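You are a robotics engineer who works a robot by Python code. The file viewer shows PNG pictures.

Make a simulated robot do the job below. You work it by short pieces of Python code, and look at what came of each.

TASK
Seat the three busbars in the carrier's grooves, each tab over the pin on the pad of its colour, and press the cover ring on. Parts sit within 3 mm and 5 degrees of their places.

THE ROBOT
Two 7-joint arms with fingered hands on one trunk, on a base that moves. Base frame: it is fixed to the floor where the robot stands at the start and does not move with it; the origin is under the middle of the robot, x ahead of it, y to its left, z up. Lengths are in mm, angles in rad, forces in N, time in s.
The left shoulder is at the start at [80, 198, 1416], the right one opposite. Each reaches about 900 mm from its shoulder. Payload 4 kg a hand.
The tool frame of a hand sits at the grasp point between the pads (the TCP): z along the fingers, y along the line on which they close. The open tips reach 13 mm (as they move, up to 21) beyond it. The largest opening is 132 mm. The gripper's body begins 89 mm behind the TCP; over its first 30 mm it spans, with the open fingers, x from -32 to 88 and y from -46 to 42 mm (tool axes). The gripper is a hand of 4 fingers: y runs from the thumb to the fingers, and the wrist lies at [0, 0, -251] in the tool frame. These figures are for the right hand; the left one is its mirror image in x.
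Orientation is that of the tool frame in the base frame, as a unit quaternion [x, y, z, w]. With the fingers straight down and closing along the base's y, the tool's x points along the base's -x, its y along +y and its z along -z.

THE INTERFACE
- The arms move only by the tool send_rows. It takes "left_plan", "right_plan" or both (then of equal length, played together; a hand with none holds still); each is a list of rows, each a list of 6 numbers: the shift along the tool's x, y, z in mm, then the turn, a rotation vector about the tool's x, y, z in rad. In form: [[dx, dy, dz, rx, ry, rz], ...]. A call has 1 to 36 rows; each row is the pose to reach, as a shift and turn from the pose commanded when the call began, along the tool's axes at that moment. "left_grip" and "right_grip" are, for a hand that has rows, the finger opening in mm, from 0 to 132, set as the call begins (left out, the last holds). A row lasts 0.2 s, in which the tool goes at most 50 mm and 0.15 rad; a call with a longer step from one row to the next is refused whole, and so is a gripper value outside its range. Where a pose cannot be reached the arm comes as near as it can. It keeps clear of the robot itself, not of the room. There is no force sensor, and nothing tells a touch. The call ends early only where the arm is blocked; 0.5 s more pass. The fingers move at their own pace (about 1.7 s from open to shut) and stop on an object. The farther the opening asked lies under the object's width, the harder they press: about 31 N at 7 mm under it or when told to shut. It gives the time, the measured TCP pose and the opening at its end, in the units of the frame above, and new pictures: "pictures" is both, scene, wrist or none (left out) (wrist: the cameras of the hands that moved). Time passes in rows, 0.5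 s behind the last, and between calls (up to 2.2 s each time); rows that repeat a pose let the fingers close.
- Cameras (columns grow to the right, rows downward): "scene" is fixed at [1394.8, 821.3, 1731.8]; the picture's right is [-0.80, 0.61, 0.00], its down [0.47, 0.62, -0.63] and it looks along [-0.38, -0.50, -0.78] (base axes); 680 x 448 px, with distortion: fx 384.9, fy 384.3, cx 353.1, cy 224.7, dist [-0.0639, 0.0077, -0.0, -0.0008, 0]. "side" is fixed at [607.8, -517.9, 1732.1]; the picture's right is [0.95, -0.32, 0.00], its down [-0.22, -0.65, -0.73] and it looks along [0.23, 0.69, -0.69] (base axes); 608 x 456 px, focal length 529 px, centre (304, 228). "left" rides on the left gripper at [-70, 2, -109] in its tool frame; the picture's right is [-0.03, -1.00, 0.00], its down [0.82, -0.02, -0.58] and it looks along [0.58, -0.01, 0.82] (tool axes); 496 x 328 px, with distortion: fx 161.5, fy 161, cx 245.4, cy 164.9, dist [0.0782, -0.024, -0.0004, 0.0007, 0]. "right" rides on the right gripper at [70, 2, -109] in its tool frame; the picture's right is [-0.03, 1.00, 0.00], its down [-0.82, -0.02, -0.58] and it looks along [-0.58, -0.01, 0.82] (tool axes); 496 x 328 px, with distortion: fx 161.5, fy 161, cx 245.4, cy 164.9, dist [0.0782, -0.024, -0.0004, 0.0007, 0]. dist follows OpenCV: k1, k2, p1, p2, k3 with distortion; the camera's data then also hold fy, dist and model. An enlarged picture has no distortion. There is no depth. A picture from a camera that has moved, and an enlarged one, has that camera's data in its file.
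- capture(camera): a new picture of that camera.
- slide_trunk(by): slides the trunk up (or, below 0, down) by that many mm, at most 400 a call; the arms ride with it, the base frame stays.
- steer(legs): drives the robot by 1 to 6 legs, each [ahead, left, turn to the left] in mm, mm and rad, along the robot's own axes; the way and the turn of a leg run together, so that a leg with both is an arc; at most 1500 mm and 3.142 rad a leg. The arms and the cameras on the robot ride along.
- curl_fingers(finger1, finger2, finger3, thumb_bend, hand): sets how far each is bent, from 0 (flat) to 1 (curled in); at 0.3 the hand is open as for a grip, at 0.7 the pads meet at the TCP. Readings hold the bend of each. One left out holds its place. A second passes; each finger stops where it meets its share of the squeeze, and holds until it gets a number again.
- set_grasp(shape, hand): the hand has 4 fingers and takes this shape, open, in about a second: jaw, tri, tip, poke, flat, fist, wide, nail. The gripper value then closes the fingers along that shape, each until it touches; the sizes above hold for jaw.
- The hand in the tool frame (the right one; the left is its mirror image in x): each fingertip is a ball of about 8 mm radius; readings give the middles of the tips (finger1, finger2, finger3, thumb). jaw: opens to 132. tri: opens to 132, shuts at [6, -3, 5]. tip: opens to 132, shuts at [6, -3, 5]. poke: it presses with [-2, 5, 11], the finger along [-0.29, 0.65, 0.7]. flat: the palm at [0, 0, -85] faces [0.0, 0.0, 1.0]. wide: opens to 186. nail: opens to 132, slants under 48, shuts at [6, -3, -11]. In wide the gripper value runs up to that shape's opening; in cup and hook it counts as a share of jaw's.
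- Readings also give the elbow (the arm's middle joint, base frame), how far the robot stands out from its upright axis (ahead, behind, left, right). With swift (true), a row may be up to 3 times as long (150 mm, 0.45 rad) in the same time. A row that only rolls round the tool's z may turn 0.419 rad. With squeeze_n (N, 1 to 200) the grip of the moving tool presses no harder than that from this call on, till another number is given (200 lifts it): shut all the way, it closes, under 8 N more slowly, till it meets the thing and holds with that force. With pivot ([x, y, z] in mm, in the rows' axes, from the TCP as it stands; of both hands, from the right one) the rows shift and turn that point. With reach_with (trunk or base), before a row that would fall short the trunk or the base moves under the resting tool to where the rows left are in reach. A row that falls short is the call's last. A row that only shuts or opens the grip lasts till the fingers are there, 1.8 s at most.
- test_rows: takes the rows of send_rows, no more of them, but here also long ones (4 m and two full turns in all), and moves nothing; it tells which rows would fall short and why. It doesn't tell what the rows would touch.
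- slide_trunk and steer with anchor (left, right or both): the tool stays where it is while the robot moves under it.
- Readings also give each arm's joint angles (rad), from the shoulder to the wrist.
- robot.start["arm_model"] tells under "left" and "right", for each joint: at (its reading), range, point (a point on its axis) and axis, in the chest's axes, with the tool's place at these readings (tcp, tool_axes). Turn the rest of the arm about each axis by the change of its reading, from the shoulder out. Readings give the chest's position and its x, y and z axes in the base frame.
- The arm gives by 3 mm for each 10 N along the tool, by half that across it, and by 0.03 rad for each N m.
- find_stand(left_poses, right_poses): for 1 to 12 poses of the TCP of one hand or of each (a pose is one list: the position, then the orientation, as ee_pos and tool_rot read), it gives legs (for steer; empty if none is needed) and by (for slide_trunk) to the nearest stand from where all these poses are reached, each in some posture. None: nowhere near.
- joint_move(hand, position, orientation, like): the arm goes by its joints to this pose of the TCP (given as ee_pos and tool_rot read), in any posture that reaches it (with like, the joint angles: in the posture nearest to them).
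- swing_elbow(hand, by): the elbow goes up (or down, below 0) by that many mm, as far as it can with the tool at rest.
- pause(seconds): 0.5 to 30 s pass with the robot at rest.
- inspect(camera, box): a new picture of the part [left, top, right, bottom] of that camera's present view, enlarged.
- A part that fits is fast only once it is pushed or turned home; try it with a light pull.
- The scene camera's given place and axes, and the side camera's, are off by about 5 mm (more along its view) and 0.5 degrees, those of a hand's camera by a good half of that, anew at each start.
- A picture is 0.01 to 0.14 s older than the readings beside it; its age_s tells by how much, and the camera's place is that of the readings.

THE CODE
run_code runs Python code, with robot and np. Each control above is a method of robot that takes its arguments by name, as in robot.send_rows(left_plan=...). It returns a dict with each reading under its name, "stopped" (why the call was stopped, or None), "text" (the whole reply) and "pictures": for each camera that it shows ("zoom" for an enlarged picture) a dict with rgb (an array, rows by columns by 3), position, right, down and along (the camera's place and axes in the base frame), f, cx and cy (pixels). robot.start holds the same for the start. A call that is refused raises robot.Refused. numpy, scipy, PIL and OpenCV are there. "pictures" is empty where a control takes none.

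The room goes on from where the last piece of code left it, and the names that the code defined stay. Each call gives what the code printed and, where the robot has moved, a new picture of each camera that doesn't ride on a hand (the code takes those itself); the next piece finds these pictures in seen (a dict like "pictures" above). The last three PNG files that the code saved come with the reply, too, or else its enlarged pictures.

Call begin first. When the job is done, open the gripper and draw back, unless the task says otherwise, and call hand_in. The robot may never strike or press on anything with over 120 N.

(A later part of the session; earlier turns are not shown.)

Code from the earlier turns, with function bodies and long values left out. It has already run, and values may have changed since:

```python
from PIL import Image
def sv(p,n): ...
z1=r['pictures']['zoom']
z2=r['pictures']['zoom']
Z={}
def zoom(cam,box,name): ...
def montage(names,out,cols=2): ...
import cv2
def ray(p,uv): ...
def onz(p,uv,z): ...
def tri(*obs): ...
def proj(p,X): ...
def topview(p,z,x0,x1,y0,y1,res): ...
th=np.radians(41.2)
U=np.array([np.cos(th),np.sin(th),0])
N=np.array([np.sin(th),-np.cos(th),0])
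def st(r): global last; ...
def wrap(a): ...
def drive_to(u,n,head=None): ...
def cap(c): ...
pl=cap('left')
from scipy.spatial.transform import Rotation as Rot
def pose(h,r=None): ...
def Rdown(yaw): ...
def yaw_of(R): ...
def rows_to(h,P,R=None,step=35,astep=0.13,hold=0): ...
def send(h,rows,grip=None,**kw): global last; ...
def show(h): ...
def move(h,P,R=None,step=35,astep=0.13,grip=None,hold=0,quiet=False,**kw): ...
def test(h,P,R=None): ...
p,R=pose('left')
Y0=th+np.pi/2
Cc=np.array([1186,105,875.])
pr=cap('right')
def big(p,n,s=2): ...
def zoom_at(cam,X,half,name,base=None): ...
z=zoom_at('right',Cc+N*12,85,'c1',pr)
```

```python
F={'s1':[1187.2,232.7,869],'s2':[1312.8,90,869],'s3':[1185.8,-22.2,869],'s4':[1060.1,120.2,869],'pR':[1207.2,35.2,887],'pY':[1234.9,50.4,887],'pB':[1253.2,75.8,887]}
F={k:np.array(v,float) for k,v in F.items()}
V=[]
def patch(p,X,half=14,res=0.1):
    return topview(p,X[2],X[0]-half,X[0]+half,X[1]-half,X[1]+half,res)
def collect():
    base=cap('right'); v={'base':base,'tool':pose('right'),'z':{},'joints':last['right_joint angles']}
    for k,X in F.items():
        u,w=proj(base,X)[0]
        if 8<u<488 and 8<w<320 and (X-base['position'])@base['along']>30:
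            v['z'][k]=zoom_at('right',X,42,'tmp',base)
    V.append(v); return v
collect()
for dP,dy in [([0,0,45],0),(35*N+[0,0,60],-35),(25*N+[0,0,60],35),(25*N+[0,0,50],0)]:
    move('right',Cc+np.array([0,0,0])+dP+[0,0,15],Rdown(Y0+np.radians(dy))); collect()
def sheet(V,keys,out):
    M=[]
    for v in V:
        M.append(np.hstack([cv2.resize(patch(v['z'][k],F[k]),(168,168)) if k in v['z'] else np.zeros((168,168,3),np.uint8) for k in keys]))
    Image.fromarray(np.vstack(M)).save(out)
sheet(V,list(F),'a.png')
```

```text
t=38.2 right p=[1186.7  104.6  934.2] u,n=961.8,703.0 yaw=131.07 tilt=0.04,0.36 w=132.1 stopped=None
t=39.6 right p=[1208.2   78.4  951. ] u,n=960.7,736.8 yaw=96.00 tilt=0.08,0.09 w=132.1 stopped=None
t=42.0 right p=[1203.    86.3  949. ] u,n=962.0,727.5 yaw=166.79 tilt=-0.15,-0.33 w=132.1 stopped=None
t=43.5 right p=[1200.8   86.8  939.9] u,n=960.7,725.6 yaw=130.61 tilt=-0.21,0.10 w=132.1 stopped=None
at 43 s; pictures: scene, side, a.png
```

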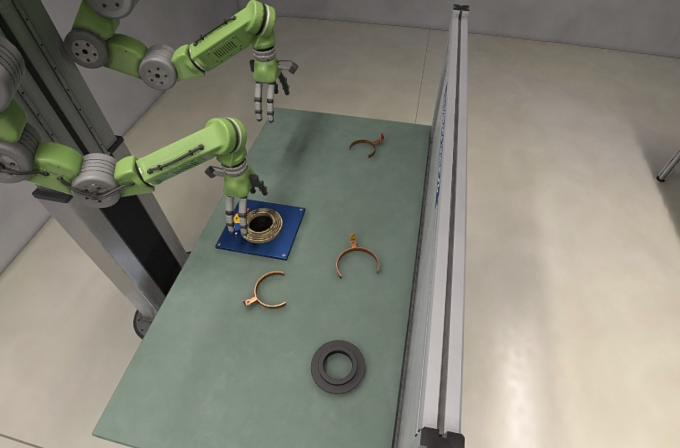

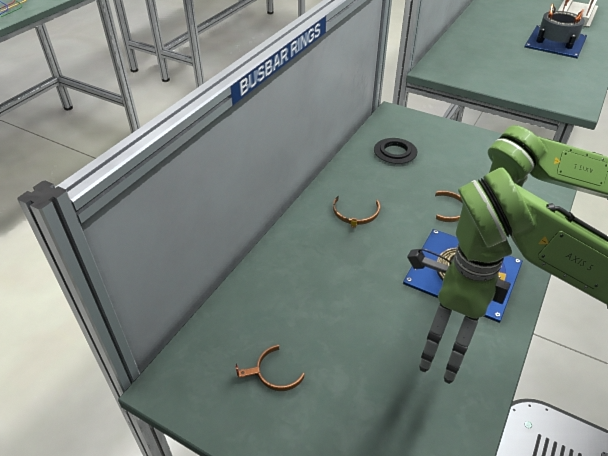

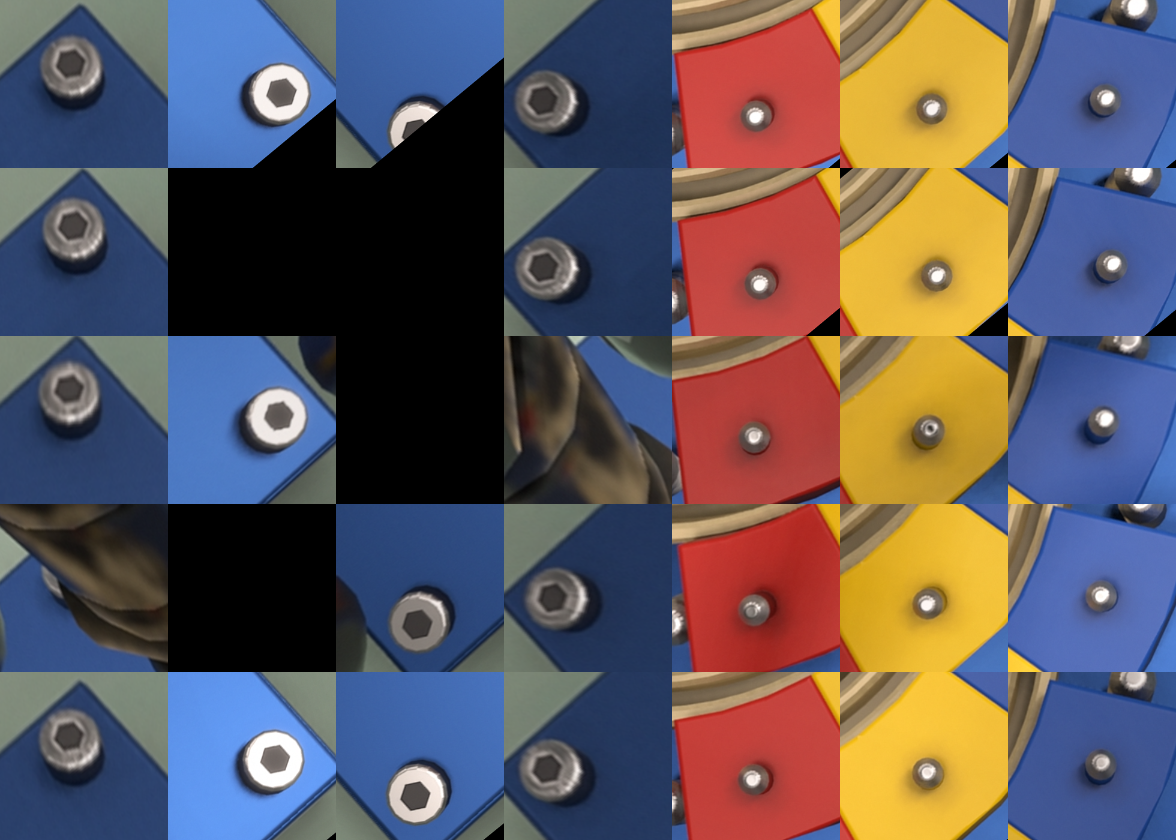

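```python
picks=[{'s1':(71,63),'s2':(281,93),'s4':(542,101),'pR':(756,117),'pY':(932,109),'pB':(1107,99)},
{'s1':(73,226),'s4':(542,267),'pR':(760,285),'pY':(936,275),'pB':(1112,264)},
{'s1':(69,389),'s2':(278,417),'pR':(754,437),'pY':(931,428),'pB':(1104,419)},
{'s3':(417,623),'s4':(549,598),'pR':(752,610),'pY':(927,604),'pB':(1099,595)},
{'s1':(70,736),'s2':(275,759),'s3':(416,795),'s4':(547,771),'pR':(752,779),'pY':(927,773),'pB':(1100,764)}]
keys=list(F); obs=[]
for i,pk in enumerate(picks):
    for k,(a,b) in pk.items():
        a-=168*keys.index(k); b-=168*i
        X=F[k]+np.array([(a+.5)/6-14-.05,14-(b+.5)/6+.05,0])
        obs.append((i,k,proj(V[i]['z'][k],X)[0]))
fobs={'side':{'s1':(177,49),'s2':(533,177),'s3':(445,410),'s4':(61,257),'pR':(425,284),'pY':(456,246),'pB':(458,201)},
'scene':{'s1':(476,391),'s2':(112,330),'s3':(240,86),'s4':(573,136),'pR':(246,145),'pY':(210,186),'pB':(200,234)}}
def camR(p): return np.stack([p['right'],p['down'],p['along']],1)
def adj(p,x):
    # x: shift (camera axes) and rotvec (camera axes)
    M=camR(p); q=dict(p); q['position']=np.array(p['position'])+M@x[:3]
    M2=M@Rot.from_rotvec(x[3:6]).as_matrix(); q['right'],q['down'],q['along']=M2.T; return q
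def adj_tool(p,tool,x):
    P,R=tool; dR=Rot.from_rotvec(x[3:6]); q=dict(p)
    q['position']=P+x[:3]+dR.apply(np.array(p['position'])-P)
    for k in('right','down','along'): q[k]=dR.apply(p[k])
    return q
from scipy.optimize import least_squares
def unpack(x):
    return x[:6],x[6:12],x[12:18],x[18:39].reshape(7,3),x[39:].reshape(-1,6)
def res(x):
    he,sd,sc,P,dv=unpack(x); r=[]
    for i,k,uv in obs:
        q=adj_tool(adj(V[i]['z'][k],he),V[i]['tool'],dv[i]); r+=list((proj(q,P[keys.index(k)])[0]-uv)/1.0)
    for c,p,xx in(('side',z1,sd),('scene',z2,sc)):
        for k,uv in fobs[c].items(): r+=list((proj(adj(p,xx),P[keys.index(k)])[0]-uv)/0.8)
        r+=list(xx/np.array([4,4,7,.007,.007,.007]))
    r+=list(he/np.array([2.5,2.5,3.5,.004,.004,.004]))
    r+=list((dv/np.array([.4,.4,.4,.002,.002,.002])).ravel())
    r+=list((P[:4,2]-P[:4,2].mean())/.05)+list((P[4:,2]-P[4:,2].mean())/.05)
    return np.array(r)
x0=np.r_[np.zeros(18),np.array([F[k] for k in keys]).ravel(),np.zeros(6*len(V))]
sol=least_squares(res,x0,x_scale='jac'); he,sd,sc,P,dv=unpack(sol.x)
np.set_printoptions(precision=2,suppress=True,linewidth=160)
sc_=np.array([1,1,1,57.3,57.3,57.3])
print('cost',sol.cost*2,len(sol.fun)-len(x0));print(he*sc_,sd*sc_,sc*sc_);print(P);print(dv*sc_)
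sig=np.sqrt(np.diag(np.linalg.inv(sol.jac.T@sol.jac)));print(sig[:6]*sc_,sig[18:21],sig[33:36])
print([np.linalg.norm(P[i]-P[(i+1)%4]).round(2) for i in range(4)],P[:4].mean(0),[np.linalg.norm((P[i]-P[:4].mean(0))[:2]).round(2) for i in(4,5,6)])
print(np.abs(sol.fun[:2*len(obs)]).max())
```

```text
cost 43.836405447766886 70
[ 0.07  0.74  2.91 -0.19 -0.06  0.11] [ 0.68 -2.38  1.42 -0.03 -0.08 -0.23] [-0.35 -1.61  1.6   0.29 -0.26 -0.21]
[[1186.13  229.84  876.28]
 [1311.83   88.92  876.27]
 [1186.21  -23.44  876.27]
 [1059.94  116.94  876.28]
 [1207.04   33.52  894.43]
 [1234.45   49.06  894.44]
 [1252.73   74.51  894.44]]
[[ 0.08  0.46 -0.55 -0.   -0.08 -0.  ]
 [-0.33  0.29 -0.5   0.03 -0.01 -0.06]
 [-0.1  -0.42 -0.31 -0.    0.02  0.02]
 [ 0.12 -0.42  0.49 -0.06  0.04  0.01]
 [ 0.23  0.08  0.86  0.04  0.03 -0.  ]]
[0.59 1.66 2.16 0.12 0.14 0.14] [0.66 0.86 2.91] [0.54 0.53 2.87]
[np.float64(188.83), np.float64(168.54), np.float64(188.83), np.float64(169.33)] [1186.03  103.07  876.28] [np.float64(72.65), np.float64(72.53), np.float64(72.55)]
1.312488001138604
at 43 s; pictures: none, as the robot has not moved
```

```python
F0=dict(F); F={k:P[i].copy() for i,k in enumerate(keys)}
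Cc=np.r_[P[:4].mean(0)[:2],880]
n0=len(V)
Rb=Rdown(Y0)
for dP,R in [(-10*N+[0,0,85],Rb*Rot.from_euler('y',25,degrees=True)),
             (-10*N+[0,0,85],Rb*Rot.from_euler('y',-15,degrees=True)),
             (15*N+[0,0,90],Rb*Rot.from_euler('x',20,degrees=True)),
             (15*N+[0,0,90],Rb*Rot.from_euler('x',-20,degrees=True)),
             (20*N+[0,0,80],Rdown(Y0-1.4)),(20*N+[0,0,80],Rdown(Y0+1.4))]:
    move('right',Cc+dP,R,hold=2); print(last['right_joint angles']); collect()
sheet(V[n0:],keys,'a.png')
```

```text
t=45.1 right p=[1180.5  108.8  965.3] u,n=959.9,695.7 yaw=130.97 tilt=16.33,-18.12 w=132.1 stopped=None
[-0.368, 0.159, 0.941, 0.51, 2.145, 2.716, 0.826]
t=47.2 right p=[1180.1  111.2  964. ] u,n=961.2,693.7 yaw=131.50 tilt=-10.16,11.17 w=132.1 stopped=None
[-0.538, -0.412, 0.901, 1.408, 2.323, 2.046, 1.396]
t=48.4 right p=[1195.    92.4  970.1] u,n=960.0,717.6 yaw=131.14 tilt=14.92,12.68 w=132.1 stopped=None
[-0.665, -0.19, 1.093, 0.846, 1.813, 2.566, 1.124]
t=50.1 right p=[1194.6   92.2  969.2] u,n=959.6,717.5 yaw=131.31 tilt=-14.70,-13.04 w=132.1 stopped=None
[-0.269, -0.384, 0.869, 1.417, 2.684, 2.241, 1.138]
t=53.2 right p=[1200.2   88.4  962.4] u,n=961.3,724.0 yaw=50.93 tilt=-0.20,0.16 w=132.1 stopped=None
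[-0.494, -0.253, 0.787, 1.395, 2.169, 2.485, 2.499]
t=58.3 right p=[1200.1   88.3  958.9] u,n=961.1,724.1 yaw=-148.57 tilt=0.11,0.03 w=132.1 stopped=None
[-0.496, -0.442, 1.196, 1.023, 2.347, 2.227, -0.122]
at 58 s; pictures: scene, side, a.png
```

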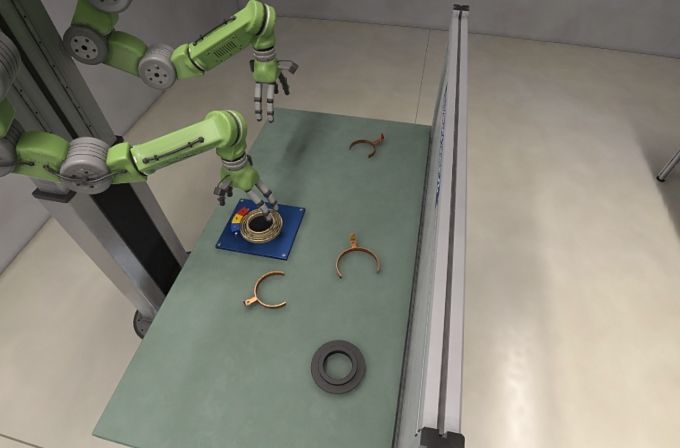

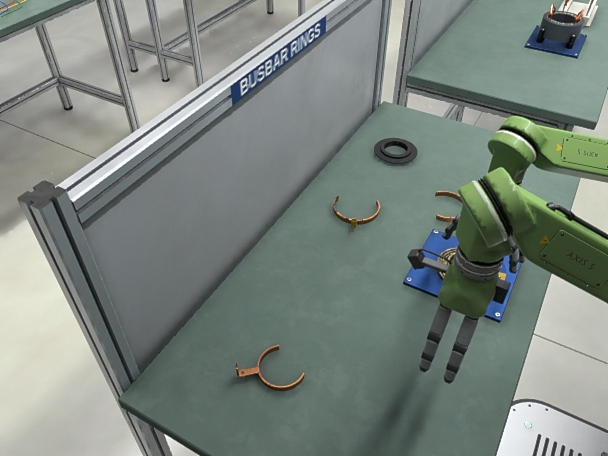

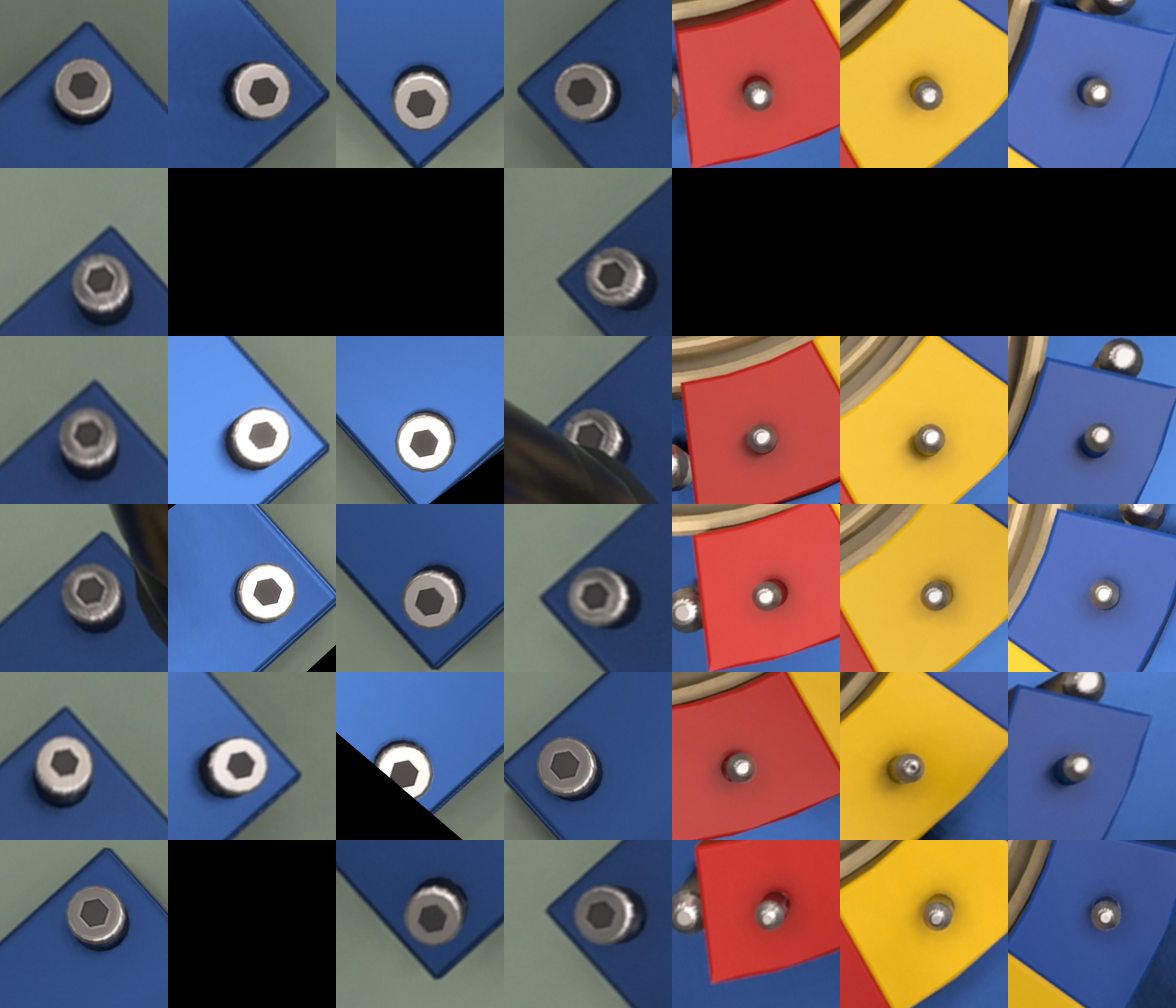

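```python
picks2=[{'s1':(83,86),'s2':(263,91),'s3':(421,104),'s4':(581,92),'pR':(759,97),'pY':(929,96),'pB':(1098,92)},
{'s1':(101,278),'s4':(611,275)},
{'s1':(88,434),'s2':(262,436),'s3':(424,443),'pR':(762,437),'pY':(931,438),'pB':(1100,436)},
{'s1':(91,590),'s2':(268,592),'s3':(429,601),'s4':(594,595),'pR':(765,596),'pY':(934,595),'pB':(1104,593)},
{'s1':(64,763),'s2':(240,765),'s4':(565,766),'pR':(741,767),'pY':(912,767),'pB':(1082,764)},
{'s1':(94,912),'s3':(432,918),'s4':(601,916),'pR':(768,917),'pY':(936,917),'pB':(1105,916)}]
for i,pk in enumerate(picks2):
    for k,(a,b) in pk.items():
        a-=168*keys.index(k); b-=168*i
        X=F[k]+np.array([(a+.5)/6-14-.05,14-(b+.5)/6+.05,0])
        obs.append((i+n0,k,proj(V[i+n0]['z'][k],X)[0]))
x0=np.r_[np.zeros(18),np.array([F[k] for k in keys]).ravel(),np.zeros(6*len(V))]
sol=least_squares(res,x0,x_scale='jac'); he,sd,sc,P,dv=unpack(sol.x)
print('cost',sol.cost*2,len(sol.fun)-len(x0));print(he*sc_,sd*sc_,sc*sc_);print(P);print(dv*sc_)
sig=np.sqrt(np.diag(np.linalg.inv(sol.jac.T@sol.jac)));print(sig[:6]*sc_,sig[18:21],sig[33:36])
print([np.linalg.norm(P[i]-P[(i+1)%4]).round(2) for i in range(4)],P[:4].mean(0),[np.linalg.norm((P[i]-P[:4].mean(0))[:2]).round(2) for i in(4,5,6)])
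print(np.abs(sol.fun[:2*len(obs)]).max())
```

```text
cost 79.77203217042292 138
[ 0.09  0.12  4.75 -0.16 -0.08  0.1 ] [ 0.2  -1.7   3.78 -0.07 -0.06 -0.24] [-0.42 -0.99  3.67  0.26 -0.25 -0.19]
[[1185.77  229.83  874.23]
 [1311.48   89.19  874.23]
 [1185.7   -23.29  874.23]
 [1059.8   117.17  874.22]
 [1206.64   33.88  892.63]
 [1234.01   49.33  892.65]
 [1252.31   74.78  892.64]]
[[-0.07  0.42 -0.75 -0.05 -0.1  -0.02]
 [-0.46  0.22 -0.71 -0.01 -0.02 -0.06]
 [-0.44 -0.5  -0.43 -0.05  0.05  0.  ]
 [ 0.1  -0.27  0.43 -0.08  0.01  0.01]
 [ 0.09  0.04  0.77 -0.04  0.01 -0.01]
 [ 0.28  0.16 -0.08  0.08 -0.01 -0.01]
 [-0.37  0.24  0.65  0.09  0.1   0.03]
 [-0.23  0.06 -0.08  0.01 -0.05  0.  ]
 [ 0.48 -0.36 -0.27  0.02  0.03  0.04]
 [ 0.31 -0.21 -0.06  0.02 -0.02 -0.02]
 [ 0.31  0.19  0.54  0.02  0.05  0.03]]
[0.33 0.45 0.69 0.07 0.1  0.11] [0.39 0.59 0.73] [0.28 0.29 0.69]
[np.float64(188.64), np.float64(168.74), np.float64(188.62), np.float64(169.0)] [1185.69  103.23  874.23] [np.float64(72.44), np.float64(72.38), np.float64(72.44)]
1.650542697742594
at 58 s; pictures: none, as the robot has not moved
```

```python
F={k:P[i].copy() for i,k in enumerate(keys)}
Cc=np.r_[P[:4].mean(0)[:2],880]
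HE=he.copy();SD=sd.copy();SC=sc.copy()
def fix(p):
    pos=np.array(p['position'])
    if np.linalg.norm(pos-[607.8,-517.9,1732.1])<1: return adj(p,SD)
    if np.linalg.norm(pos-[1394.8,821.3,1731.8])<1: return adj(p,SC)
    return adj(p,HE)
def fixv(i,p): return adj_tool(adj(p,HE),V[i]['tool'],dv[i])
zc=zoom_at('right',Cc,90,'c2'); c2=fixv(len(V)-1,zc); c1=fixv(0,Z['c1'])
def sample(p,Pts):
    sh=Pts.shape[:-1]; uv=proj(p,Pts.reshape(-1,3)).astype(np.float32)
    return cv2.remap(p['rgb'],uv[:,0].reshape(sh),uv[:,1].reshape(sh),cv2.INTER_CUBIC)
def polar(p,c,z,r0,r1,dr=0.1,a0=0,a1=360,da=1):
    r=np.arange(r0,r1,dr);a=np.radians(np.arange(a0,a1,da))
    R_,A_=np.meshgrid(r,a)
    return sample(p,np.stack([c[0]+R_*np.cos(A_),c[1]+R_*np.sin(A_),np.full(R_.shape,z)],-1)),r
import matplotlib; matplotlib.use('Agg'); import matplotlib.pyplot as plt
fig,ax=plt.subplots(2,2,figsize=(14,9))
for a,p in zip(ax.ravel(),[c1,c2,fix(z1),fix(z2)]):
    zs=np.arange(868,900,0.25); G=[]
    for z in zs:
        I,r=polar(p,Cc,z,25,70); g=cv2.cvtColor(I,cv2.COLOR_RGB2GRAY).astype(float).mean(0); G.append(np.gradient(g))
    a.imshow(np.array(G),extent=[25,70,900,868],aspect='auto',cmap='RdBu_r',vmin=-8,vmax=8); a.invert_yaxis(); a.set_xticks(range(26,70,2)); a.set_yticks(range(868,900,2)); a.grid(alpha=.3)
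plt.tight_layout();plt.savefig('a.png');big(zc,'b.png')
```

```text
Traceback (most recent call last):
  File "code14", line 19, in <module>
    import matplotlib; matplotlib.use('Agg'); import matplotlib.pyplot as plt
    ^^^^^^^^^^^^^^^^^
ModuleNotFoundError: No module named 'matplotlib'
at 58 s; pictures: 119_zoom.png
```

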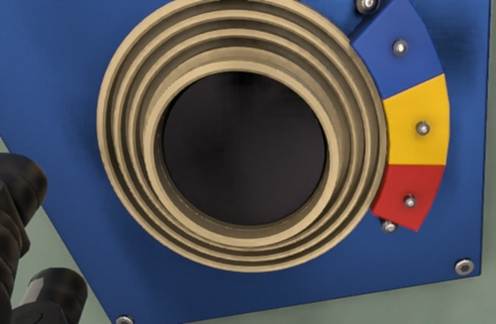

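```python
def rzplot(p,c,r0,r1,z0,z1_,a0=0,a1=360,s=14,gain=16):
    zs=np.arange(z1_,z0,-0.25); G=[]
    for z in zs:
        I,r=polar(p,c,z,r0,r1,a0=a0,a1=a1); g=cv2.cvtColor(I,cv2.COLOR_RGB2GRAY).astype(float).mean(0); G.append(np.gradient(g))
    G=np.array(G)*gain; im=np.stack([255-np.clip(-G,0,255),255-np.clip(np.abs(G),0,255),255-np.clip(G,0,255)],-1).astype(np.uint8)
    im=cv2.resize(im,(int((r1-r0)*s),int((z1_-z0)*s)))
    for r in range(int(r0),int(r1)):
        if r%2==0:
            cv2.line(im,(int((r-r0+.05)*s),0),(int((r-r0+.05)*s),8),(0,0,0)); cv2.putText(im,str(r),(int((r-r0)*s)-8,20),0,.35,(0,0,0))
    for z in range(int(z0),int(z1_)):
        if z%2==0:
            y=int((z1_-z+.125)*s); cv2.line(im,(0,y),(8,y),(0,0,0)); cv2.putText(im,str(z),(10,y+4),0,.35,(0,0,0))
    return im
ims=[rzplot(p,Cc,25,70,868,900) for p in [c1,c2,fix(z1),fix(z2)]]
Image.fromarray(np.vstack([np.hstack(ims[:2]),np.hstack(ims[2:])])).save('a.png')
```

```text
at 58 s; pictures: a.png
```

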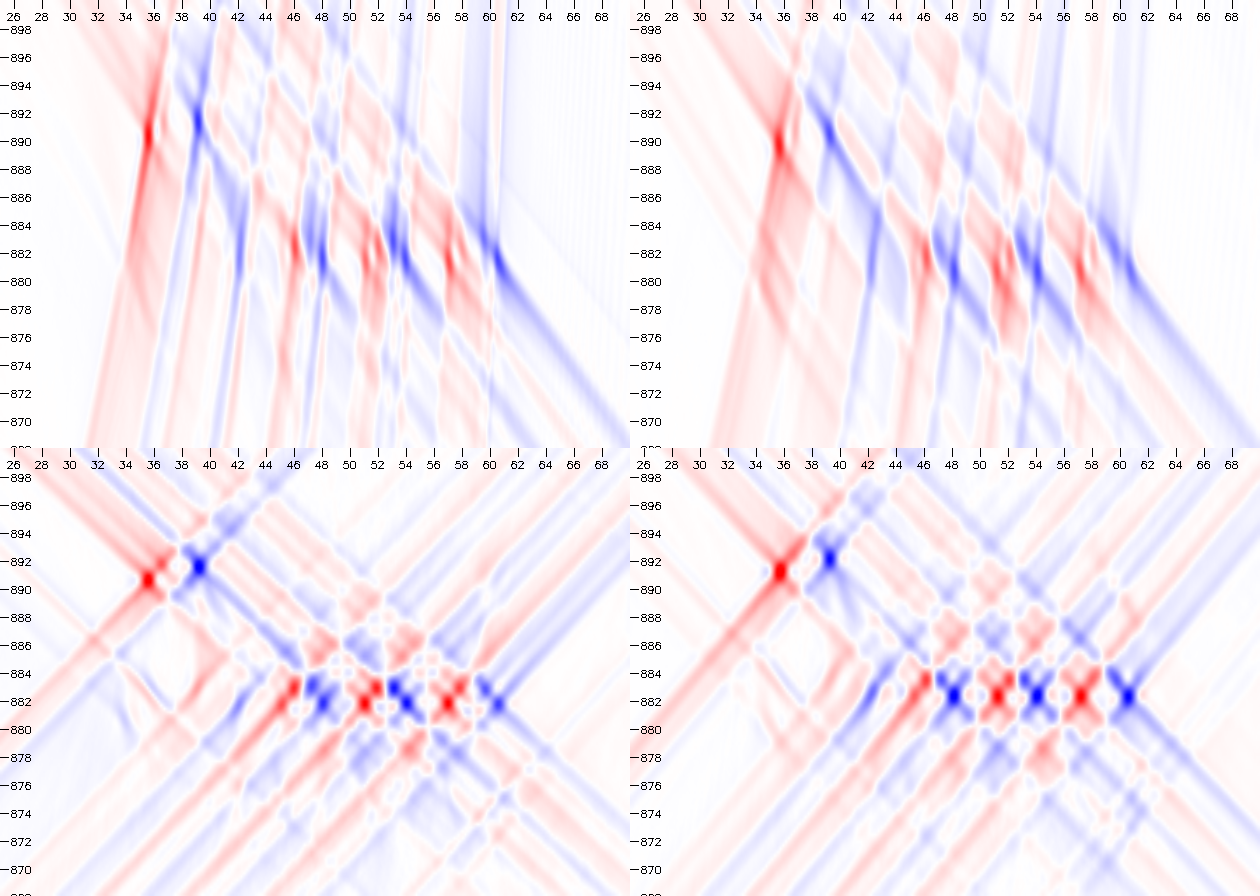

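```python
ZF={k:fix(Z[k]) for k in Z if k.endswith('side') or k.endswith('scene')}
print('A hole',*tri((ZF['A_side'],(138,260)),(ZF['A_scene'],(1116-680,198))))
print('A end1 bot',*tri((ZF['A_side'],(360,121)),(ZF['A_scene'],(1006-680,372))))
print('A end1 top',*tri((ZF['A_side'],(359,95)),(ZF['A_scene'],(1006-680,343))))
print('C hole',*tri((ZF['C_side'],(426,189)),(ZF['C_scene'],(867-680,335))))
print('C lugtop',*tri((ZF['C_side'],(463,133)),(ZF['C_scene'],(824-680,315))))
print('C end bot',*tri((ZF['C_side'],(177,328)),(ZF['C_scene'],(1157-680,124))))
print('C end top',*tri((ZF['C_side'],(183,301)),(ZF['C_scene'],(1152-680,102))))
def gray(I): return cv2.cvtColor(I,cv2.COLOR_RGB2GRAY).astype(float)
from scipy.optimize import minimize
def tv(p,c,z,half=90,res=0.3): return topview(p,z,c[0]-half,c[0]+half,c[1]-half,c[1]+half,res)
G0={'A':[738,8],'B':[1060,368],'C':[1262,300],'D':[1244,560]}
Image.fromarray(np.hstack([tv(ZF[k+'_scene'],G0[k],873.5) for k in 'AB'])).save('a.png')
Image.fromarray(np.hstack([tv(ZF[k+'_scene'],G0[k],873.5) for k in 'CD'])).save('b.png')
Image.fromarray(np.hstack([tv(ZF[k+'_side'],G0[k],873.5) for k in 'AB'])).save('c.png')
```

```text
A hole [669.02   9.43 877.08] [0.8, 0.8]
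A end1 bot [748.19  45.43 860.89] [1.1, 1.1]
A end1 top [748.62  45.69 874.58] [0.9, 0.9]
C hole [1329.98  302.47  878.49] [0.5, 0.5]
C lugtop [1339.32  302.91  902.51] [0.3, 0.3]
C end bot [1215.96  279.46  861.74] [0.3, 0.3]
C end top [1215.7   279.38  875.07] [0.3, 0.3]
at 58 s; pictures: a.png, b.png, c.png
```

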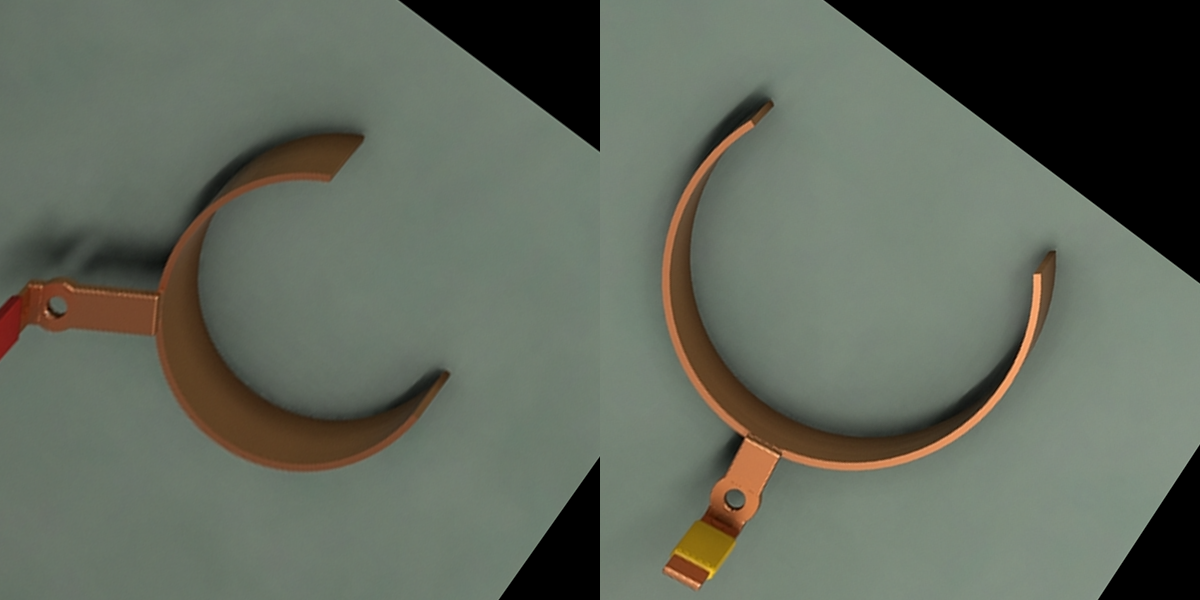

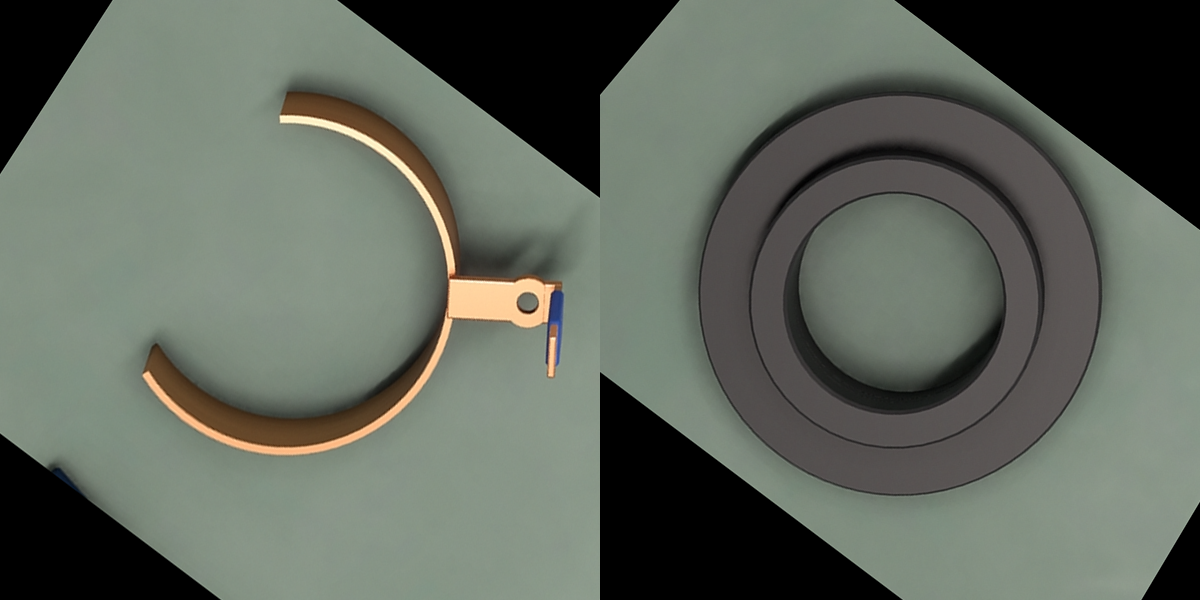

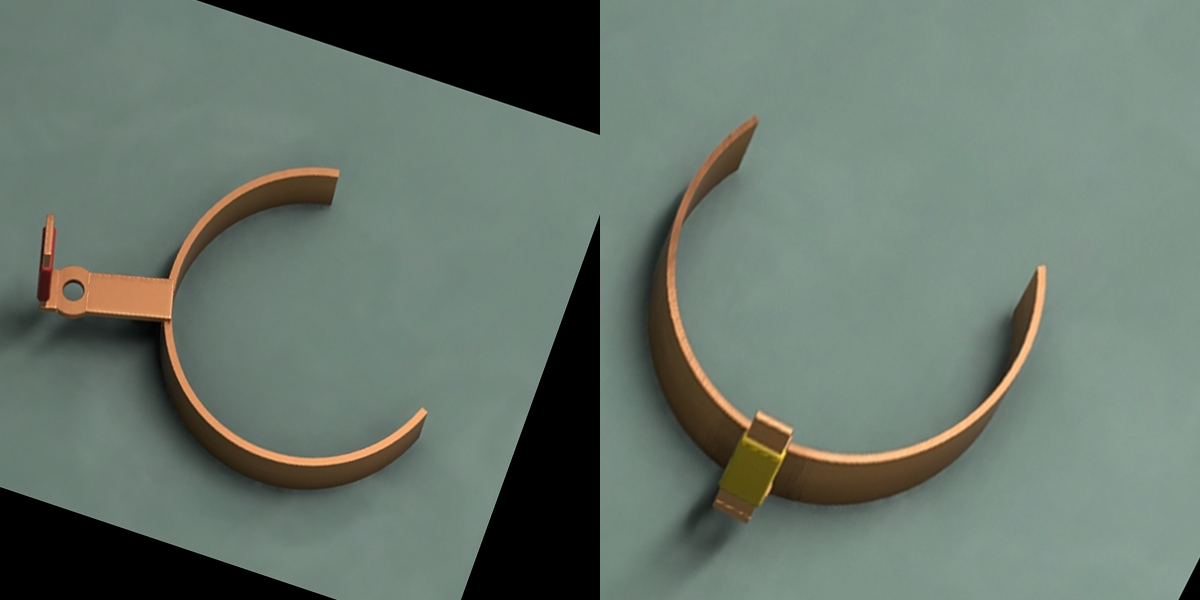

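```python
move('right',Cc+20*N+[0,0,100],Rdown(np.radians(140)))
move('right',Cc+20*N+[0,0,100],Rdown(np.radians(80)))
def grip(h,w,n=1,**kw):
    send(h,[[0]*6]*n,w,**kw); print(h,'w',last[h+'_gripper_width'],'bend',last[h+'_bend'],'tips',last[h+'_fingertips']); return last
names=[]
for w in [108,84,40,0]:
    grip('right',w)
    p,R=pose('right'); zoom_at('scene',p+[0,0,35],50,f'h{w}',seen['scene']); names.append(f'h{w}')
    Z[f'w{w}']=cap('right')
montage(names,'a.png'); montage([n.replace('h','w') for n in names],'b.png')
```

```text
t=61.4 right p=[1197.1   85.4  980.3] u,n=957.0,724.3 yaw=139.87 tilt=0.11,-0.04 w=132.1 stopped=None
t=63.6 right p=[1199.7   91.3  980.9] u,n=962.8,721.5 yaw=79.77 tilt=-0.01,-0.16 w=132.1 stopped=None
right w 104.3 bend [0.38, 0.38, 0.38, 0.39] tips [[17.8, 61.5, 6.1], [-18.1, 61.4, 6.1], [-17.9, -62.3, 6.2], [18.1, -61.9, 5.5]]
right w 80.6 bend [0.46, 0.46, 0.46, 0.46] tips [[17.8, 46.9, 6.1], [-18.6, 47.1, 6.5], [-18.0, -46.2, 6.1], [18.3, -48.6, 6.0]]
right w 40.1 bend [0.59, 0.59, 0.59, 0.58] tips [[18.2, 27.2, 5.1], [-18.4, 27.1, 4.9], [-18.1, -26.3, 5.4], [17.3, -28.7, 5.3]]
right w 0.0 bend [0.71, 0.72, 0.72, 0.7] tips [[17.8, 5.4, 5.3], [-17.6, 5.1, 3.8], [-17.7, -5.1, 3.9], [17.8, -3.0, 3.8]]
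at 71 s; pictures: scene, side, a.png, b.png
```

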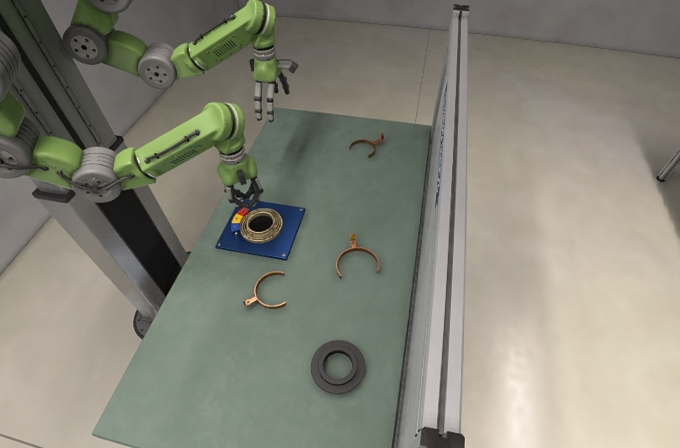

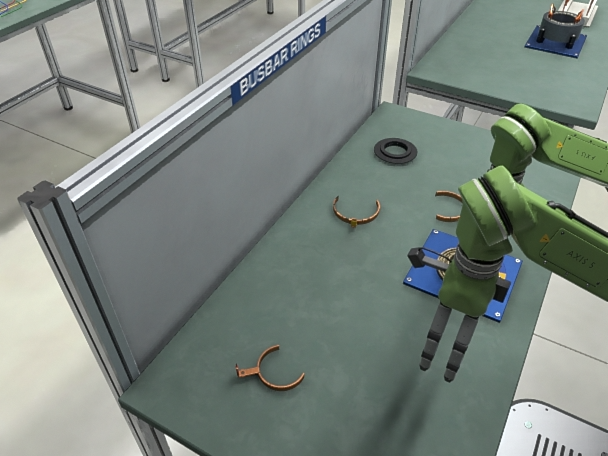

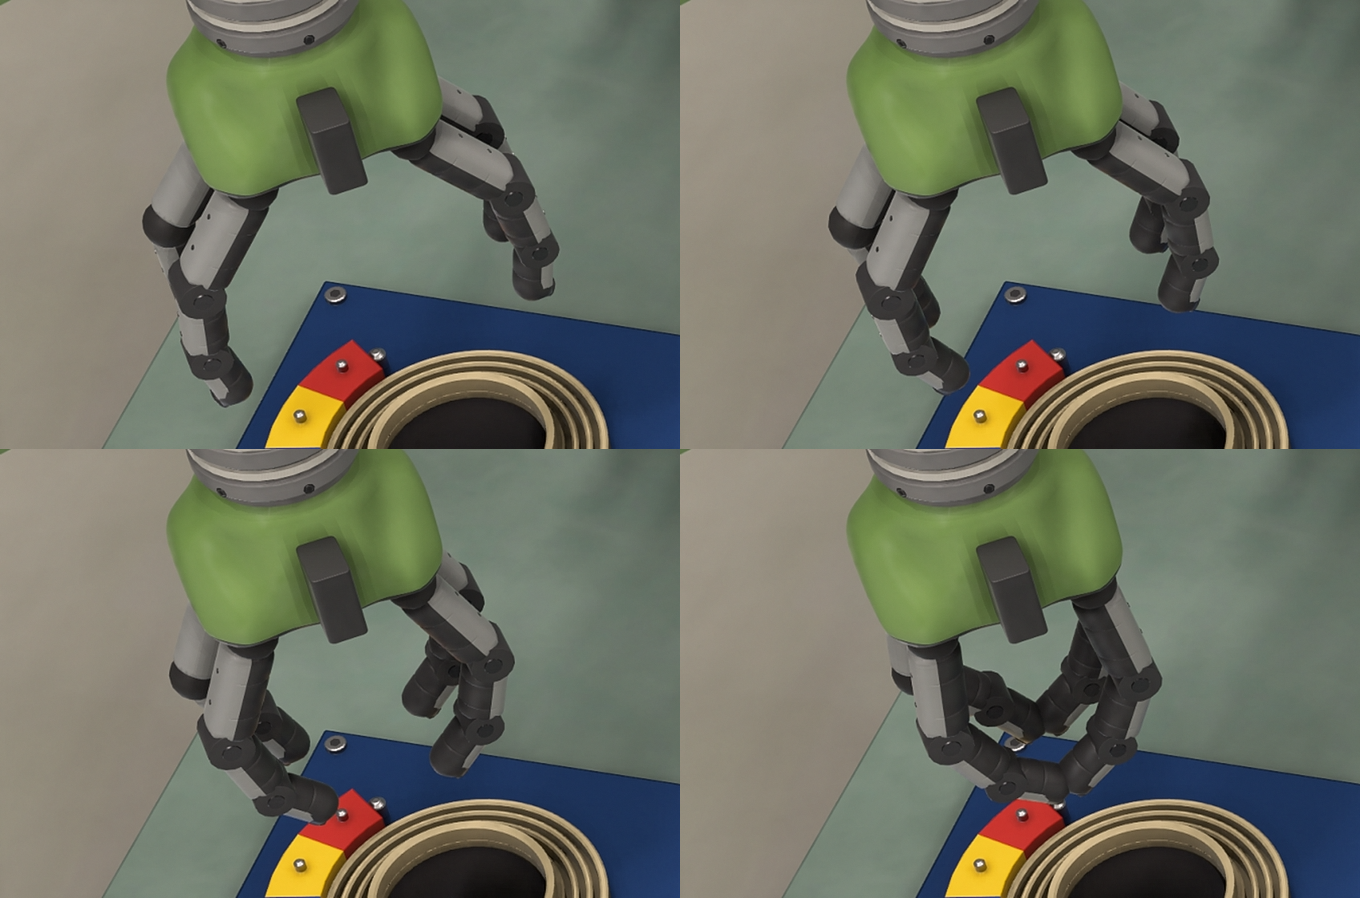

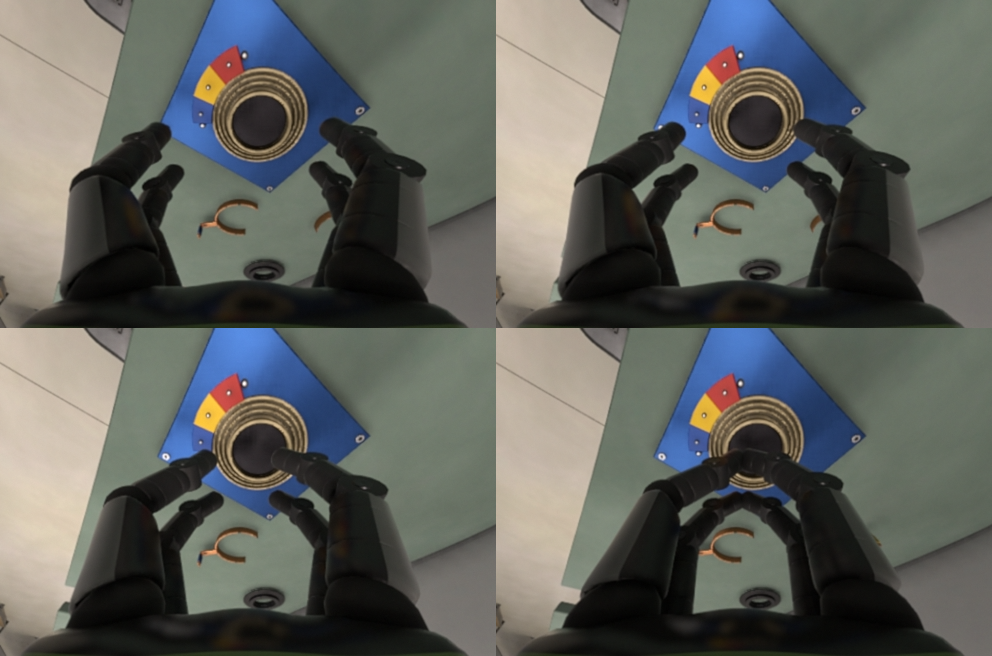

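```python
grip('right',132)
move('right',Cc+20*N+[0,0,110],Rdown(Y0))
def rob(a,l,z):
    x,y,h=last['robot x, y, heading']; return np.array([x+a*np.cos(h)-l*np.sin(h),y+a*np.sin(h)+l*np.cos(h),z])
test('left',rob(130,540,1090),Rdown(Y0+1.1))
move('left',rob(130,540,1090),Rdown(Y0+1.1)); print(last['left_joint angles'],last['left_elbow'])
drive_to(900,1030)
show('right');print(last['stands out'],last['trunk travel left (down, up)'])
test('right',[1046,374,880],Rdown(np.radians(62)))
test('right',[Cc[0],Cc[1],890],Rdown(Y0))
```

```text
right w 132.1 bend [0.3, 0.3, 0.3, 0.3] tips [[17.9, 74.8, 6.5], [-18.2, 73.9, 4.0], [-17.5, -74.6, 6.1], [18.1, -75.4, 4.9]]
t=73.6 right p=[1199.4   86.7  989.3] u,n=959.6,724.8 yaw=131.48 tilt=-0.26,-0.01 w=132.1 stopped=None
left hand would fall short: row 1, 2, 3, 4, 5, 6, 7, 8, 9, 10, 11 (row 1: the arm would meet the robot's body; short by 19.0 mm and 0.052 rad; another posture of the arm reaches the last pose; with reach_with the robot looks for a place from which the rows are in reach)
left fingertips at the last pose, as now bent (base frame): [[971.0, -570.0, 1083.0], [1006.0, -561.0, 1083.0], [969.0, -418.0, 1083.0], [934.0, -427.0, 1083.0]]
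t=74.7 left p=[ 972.9 -155.8 1068.7] u,n=629.4,758.1 yaw=133.84 tilt=0.21,-0.09 w=131.9 stopped=None
[0.365, -0.74, 1.525, 1.25, 1.215, -2.773, 2.461] [1232.1, -289.3, 1215.2]
t 76.5 stopped None base (1357.9, -179.9, 2.297) u,n 903 1030
t=76.5 right p=[1092.1  138.   988.2] u,n=912.6,615.5 yaw=131.23 tilt=-0.06,0.15 w=132.1 stopped=None
[478.0, 275.0, 398.0, 302.0] [-842.0, -2.0]
every row is in reach
right fingertips at the last pose, as now bent (base frame): [[975.0, 391.0, 877.0], [992.0, 423.0, 878.0], [1123.0, 354.0, 878.0], [1106.0, 322.0, 878.0]]
every row is in reach
right fingertips at the last pose, as now bent (base frame): [[1145.0, 40.0, 887.0], [1121.0, 67.0, 888.0], [1232.0, 164.0, 887.0], [1256.0, 137.0, 887.0]]
at 77 s; pictures: scene, side
```

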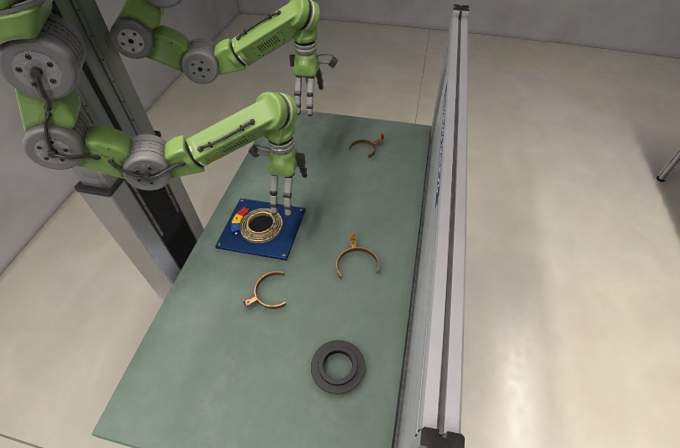

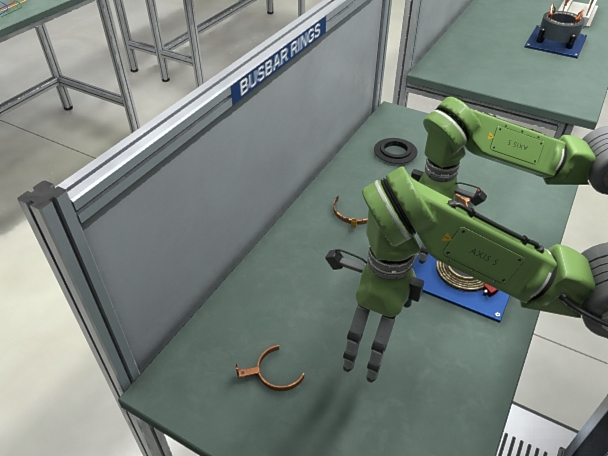

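```python
def rows_path(h,wps,step=40,astep=0.13):
    p0,R0=pose(h); rows=[]; pc,Rc=p0,R0
    for P_,R_ in wps:
        P_=np.array(P_,float); R_=Rc if R_ is None else R_
        rv=(Rc.inv()*R_).as_rotvec()
        n=int(max(1,np.ceil(np.linalg.norm(P_-pc)/step),np.ceil(np.linalg.norm(rv)/astep)))
        for k in range(1,n+1):
            p=pc+(P_-pc)*k/n; R=Rc*Rot.from_rotvec(rv*k/n)
            rows.append(list(map(float,np.r_[R0.inv().apply(p-p0),(R0.inv()*R).as_rotvec()])))
        pc,Rc=P_,R_
    return rows
wps=[(rob(78+400*np.cos(a),198+400*np.sin(a),1070),Rdown(Y0+a-0.4)) for a in np.linspace(0.4,1.6,5)]
rows=rows_path('left',wps); t=robot.test_rows(left_plan=rows)['text']; print(t)
if t.startswith('every'): send('left',rows); show('left'); print(last['left_joint angles'],last['stands out'])
```

```text
every row is in reach
left fingertips at the last pose, as now bent (base frame): [[879.0, -603.0, 1068.0], [913.0, -591.0, 1068.0], [862.0, -451.0, 1069.0], [828.0, -464.0, 1069.0]]
t=80.0 left p=[ 870.3 -529.  1073.3] u,n=306.4,971.3 yaw=-160.08 tilt=-0.25,0.07 w=131.9 stopped=None
[1.621, -0.414, 1.543, 0.862, 1.1, -2.634, 2.241] [467.0, 275.0, 684.0, 303.0]
at 80 s; pictures: scene, side
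```

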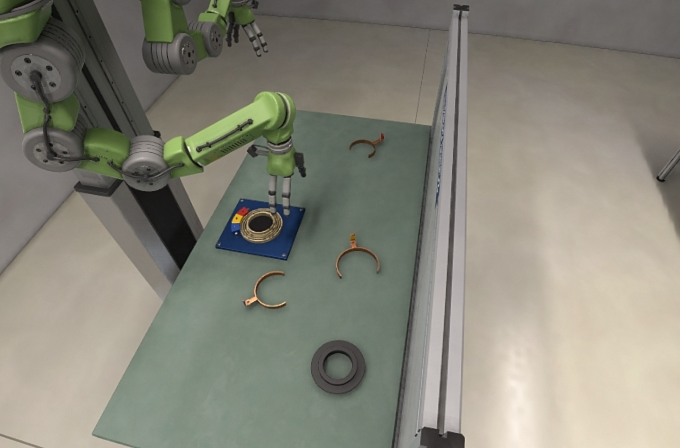

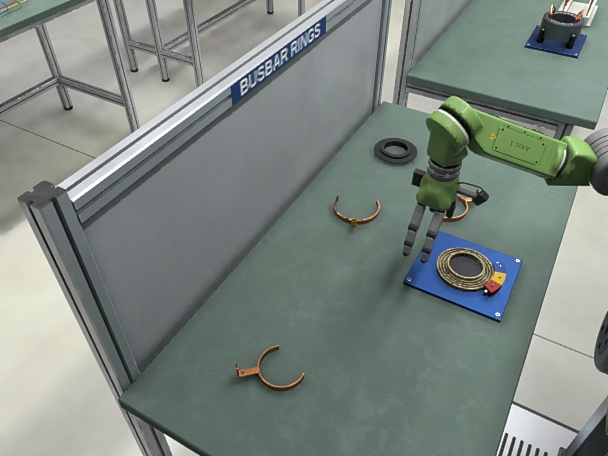

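```python
def band_pts(p,c,Rm,r,w=2.4,span=2.5,angs=None):
    # c: centre of the ring's top face, Rm: frame (x to the arc's middle, z up)
    angs=np.radians(np.arange(-114,115,3.)) if angs is None else np.radians(angs)
    rr=np.arange(r-span-w/2-1,r+span+w/2+1,0.05); out=[]
    I=0
    for da in np.radians([-.8,0,.8]):
        R_,A_=np.meshgrid(rr,angs+da); Pts=c+Rm.apply(np.stack([R_*np.cos(A_),R_*np.sin(A_),0*R_],-1).reshape(-1,3)).reshape(*R_.shape,3)
        I=I+sample(p,Pts).astype(float)/3
    s=I[...,0]-0.35*I[...,2]; s=cv2.GaussianBlur(s,(0,0),sigmaX=3,sigmaY=0.01); g=np.gradient(s,axis=1)/0.05
    k=int(round(w/0.05)); a,b=np.maximum(g[:,:-k],0),np.maximum(-g[:,k:],0); sc2=np.sqrt(a*b)
    for i,an in enumerate(angs):
        j=sc2[i].argmax(); rc=rr[j]+w/2
        px=I[i,j+k//2]
        if sc2[i,j]>8 and px[0]>px[1]*1.18 and px[0]>70:
            uv=proj(p,c+Rm.apply([rc*np.cos(an),rc*np.sin(an),0]))[0]
            if 3<uv[0]<p['rgb'].shape[1]-3 and 3<uv[1]<p['rgb'].shape[0]-3: out.append(uv)
    return np.array(out)
def rays(p,uvs):
    d=np.array([ray(p,uv)[1] for uv in uvs]); return np.array(p['position']),d
def fit_ring(ps,c,Rm,r,free=(0,1,2),w=2.4,iters=3,span=3,angs=None,quiet=False):
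    c=np.array(c,float)
    for it in range(iters):
        pts=[band_pts(p,c,Rm,r,w,span if it==0 else 1.0,angs) for p in ps]
        RS=[rays(p,q) for p,q in zip(ps,pts) if len(q)]
        def un(x):
            f=np.zeros(6); f[list(free)]=x; return c+f[:3],Rot.from_rotvec([f[3],f[4],0])*Rm,r+f[5]
        def rs(x):
            c2,R2,r2=un(x); n=R2.apply([0,0,1]); o=[]
            for O,D in RS:
                X=O+D*(((c2-O)@n)/(D@n))[:,None]; o.append(np.linalg.norm(X-c2,axis=1)-r2)
            return np.concatenate(o)
        s=least_squares(rs,np.zeros(len(free)),loss='soft_l1',f_scale=0.12); c,Rm,r=un(s.x)
    if not quiet: print('ring c',c,'r',round(r,2),'normal(deg)',np.degrees(Rm.apply([0,0,1])[:2]),'n',[len(q) for q in pts],'med res',np.median(np.abs(s.fun)).round(3))
    return c,Rm,r,pts
def draw(p,curves,s=2,pts=None):
    im=cv2.resize(p['rgb'],None,fx=s,fy=s,interpolation=cv2.INTER_CUBIC)
    for X,col in curves:
        for u,v in proj(p,X):
            if abs(u)<3000 and abs(v)<3000: cv2.circle(im,(int(((u+.5)*s-.5)*16),int(((v+.5)*s-.5)*16)),12,col,-1,cv2.LINE_AA,4)
    if pts is not None:
        for u,v in pts: cv2.circle(im,(int((u+.5)*s),int((v+.5)*s)),2,(0,255,255),-1)
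    return im
def circ(c,Rm,r,dz=0,a0=-120,a1=120,da=3,off=(0,0)):
    a=np.radians(np.arange(a0,a1+.01,da)); return np.array(c)+Rm.apply(np.stack([off[0]+r*np.cos(a),off[1]+r*np.sin(a),dz+0*a],1))
Rz=lambda d: Rot.from_euler('z',d,degrees=True)
cB,RB,_,_=fit_ring([ZF['B_scene'],ZF['B_side']],[1045.9,373.7,874.5],Rz(241.7),55.6,free=(0,1,2,5))
move('right',[cB[0],cB[1],985],Rdown(np.radians(62)))
move('right',[cB[0],cB[1],920],Rdown(np.radians(62)),hold=2)
z=fix(zoom_at('right',cB+RB.apply([25,0,0]),135,'y1'))
c,Rm,r,pts=fit_ring([z],cB,RB,55.6,free=(0,1,2))
Image.fromarray(draw(z,[(circ(c,Rm,55.6+1.2),(255,0,0)),(circ(c,Rm,55.6-1.2),(255,0,0)),(circ(c,Rm,55.6-1.2,-14),(0,0,255)),(circ(c,Rm,3.2,2.4,0,360,20,(72.4,0)),(0,255,0))],pts=pts[0])).save('a.png')
print(last['right_joint angles'])
```

```text
ring c [1045.97  374.57  875.01] r 55.58 normal(deg) [0. 0.] n [77, 73] med res 0.035
t=82.5 right p=[1047.   375.   984.6] u,n=1034.8,407.5 yaw=61.85 tilt=0.12,-0.20 w=132.1 stopped=None
t=84.3 right p=[1044.7  375.3  921.9] u,n=1033.3,405.8 yaw=62.01 tilt=-0.06,0.10 w=132.1 stopped=None
ring c [1044.59  376.6   875.25] r 55.6 normal(deg) [0. 0.] n [59] med res 0.008
[-0.106, 0.569, 0.257, 0.785, 2.499, 1.965, 2.25]
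at 84 s; pictures: scene, side, a.png
```

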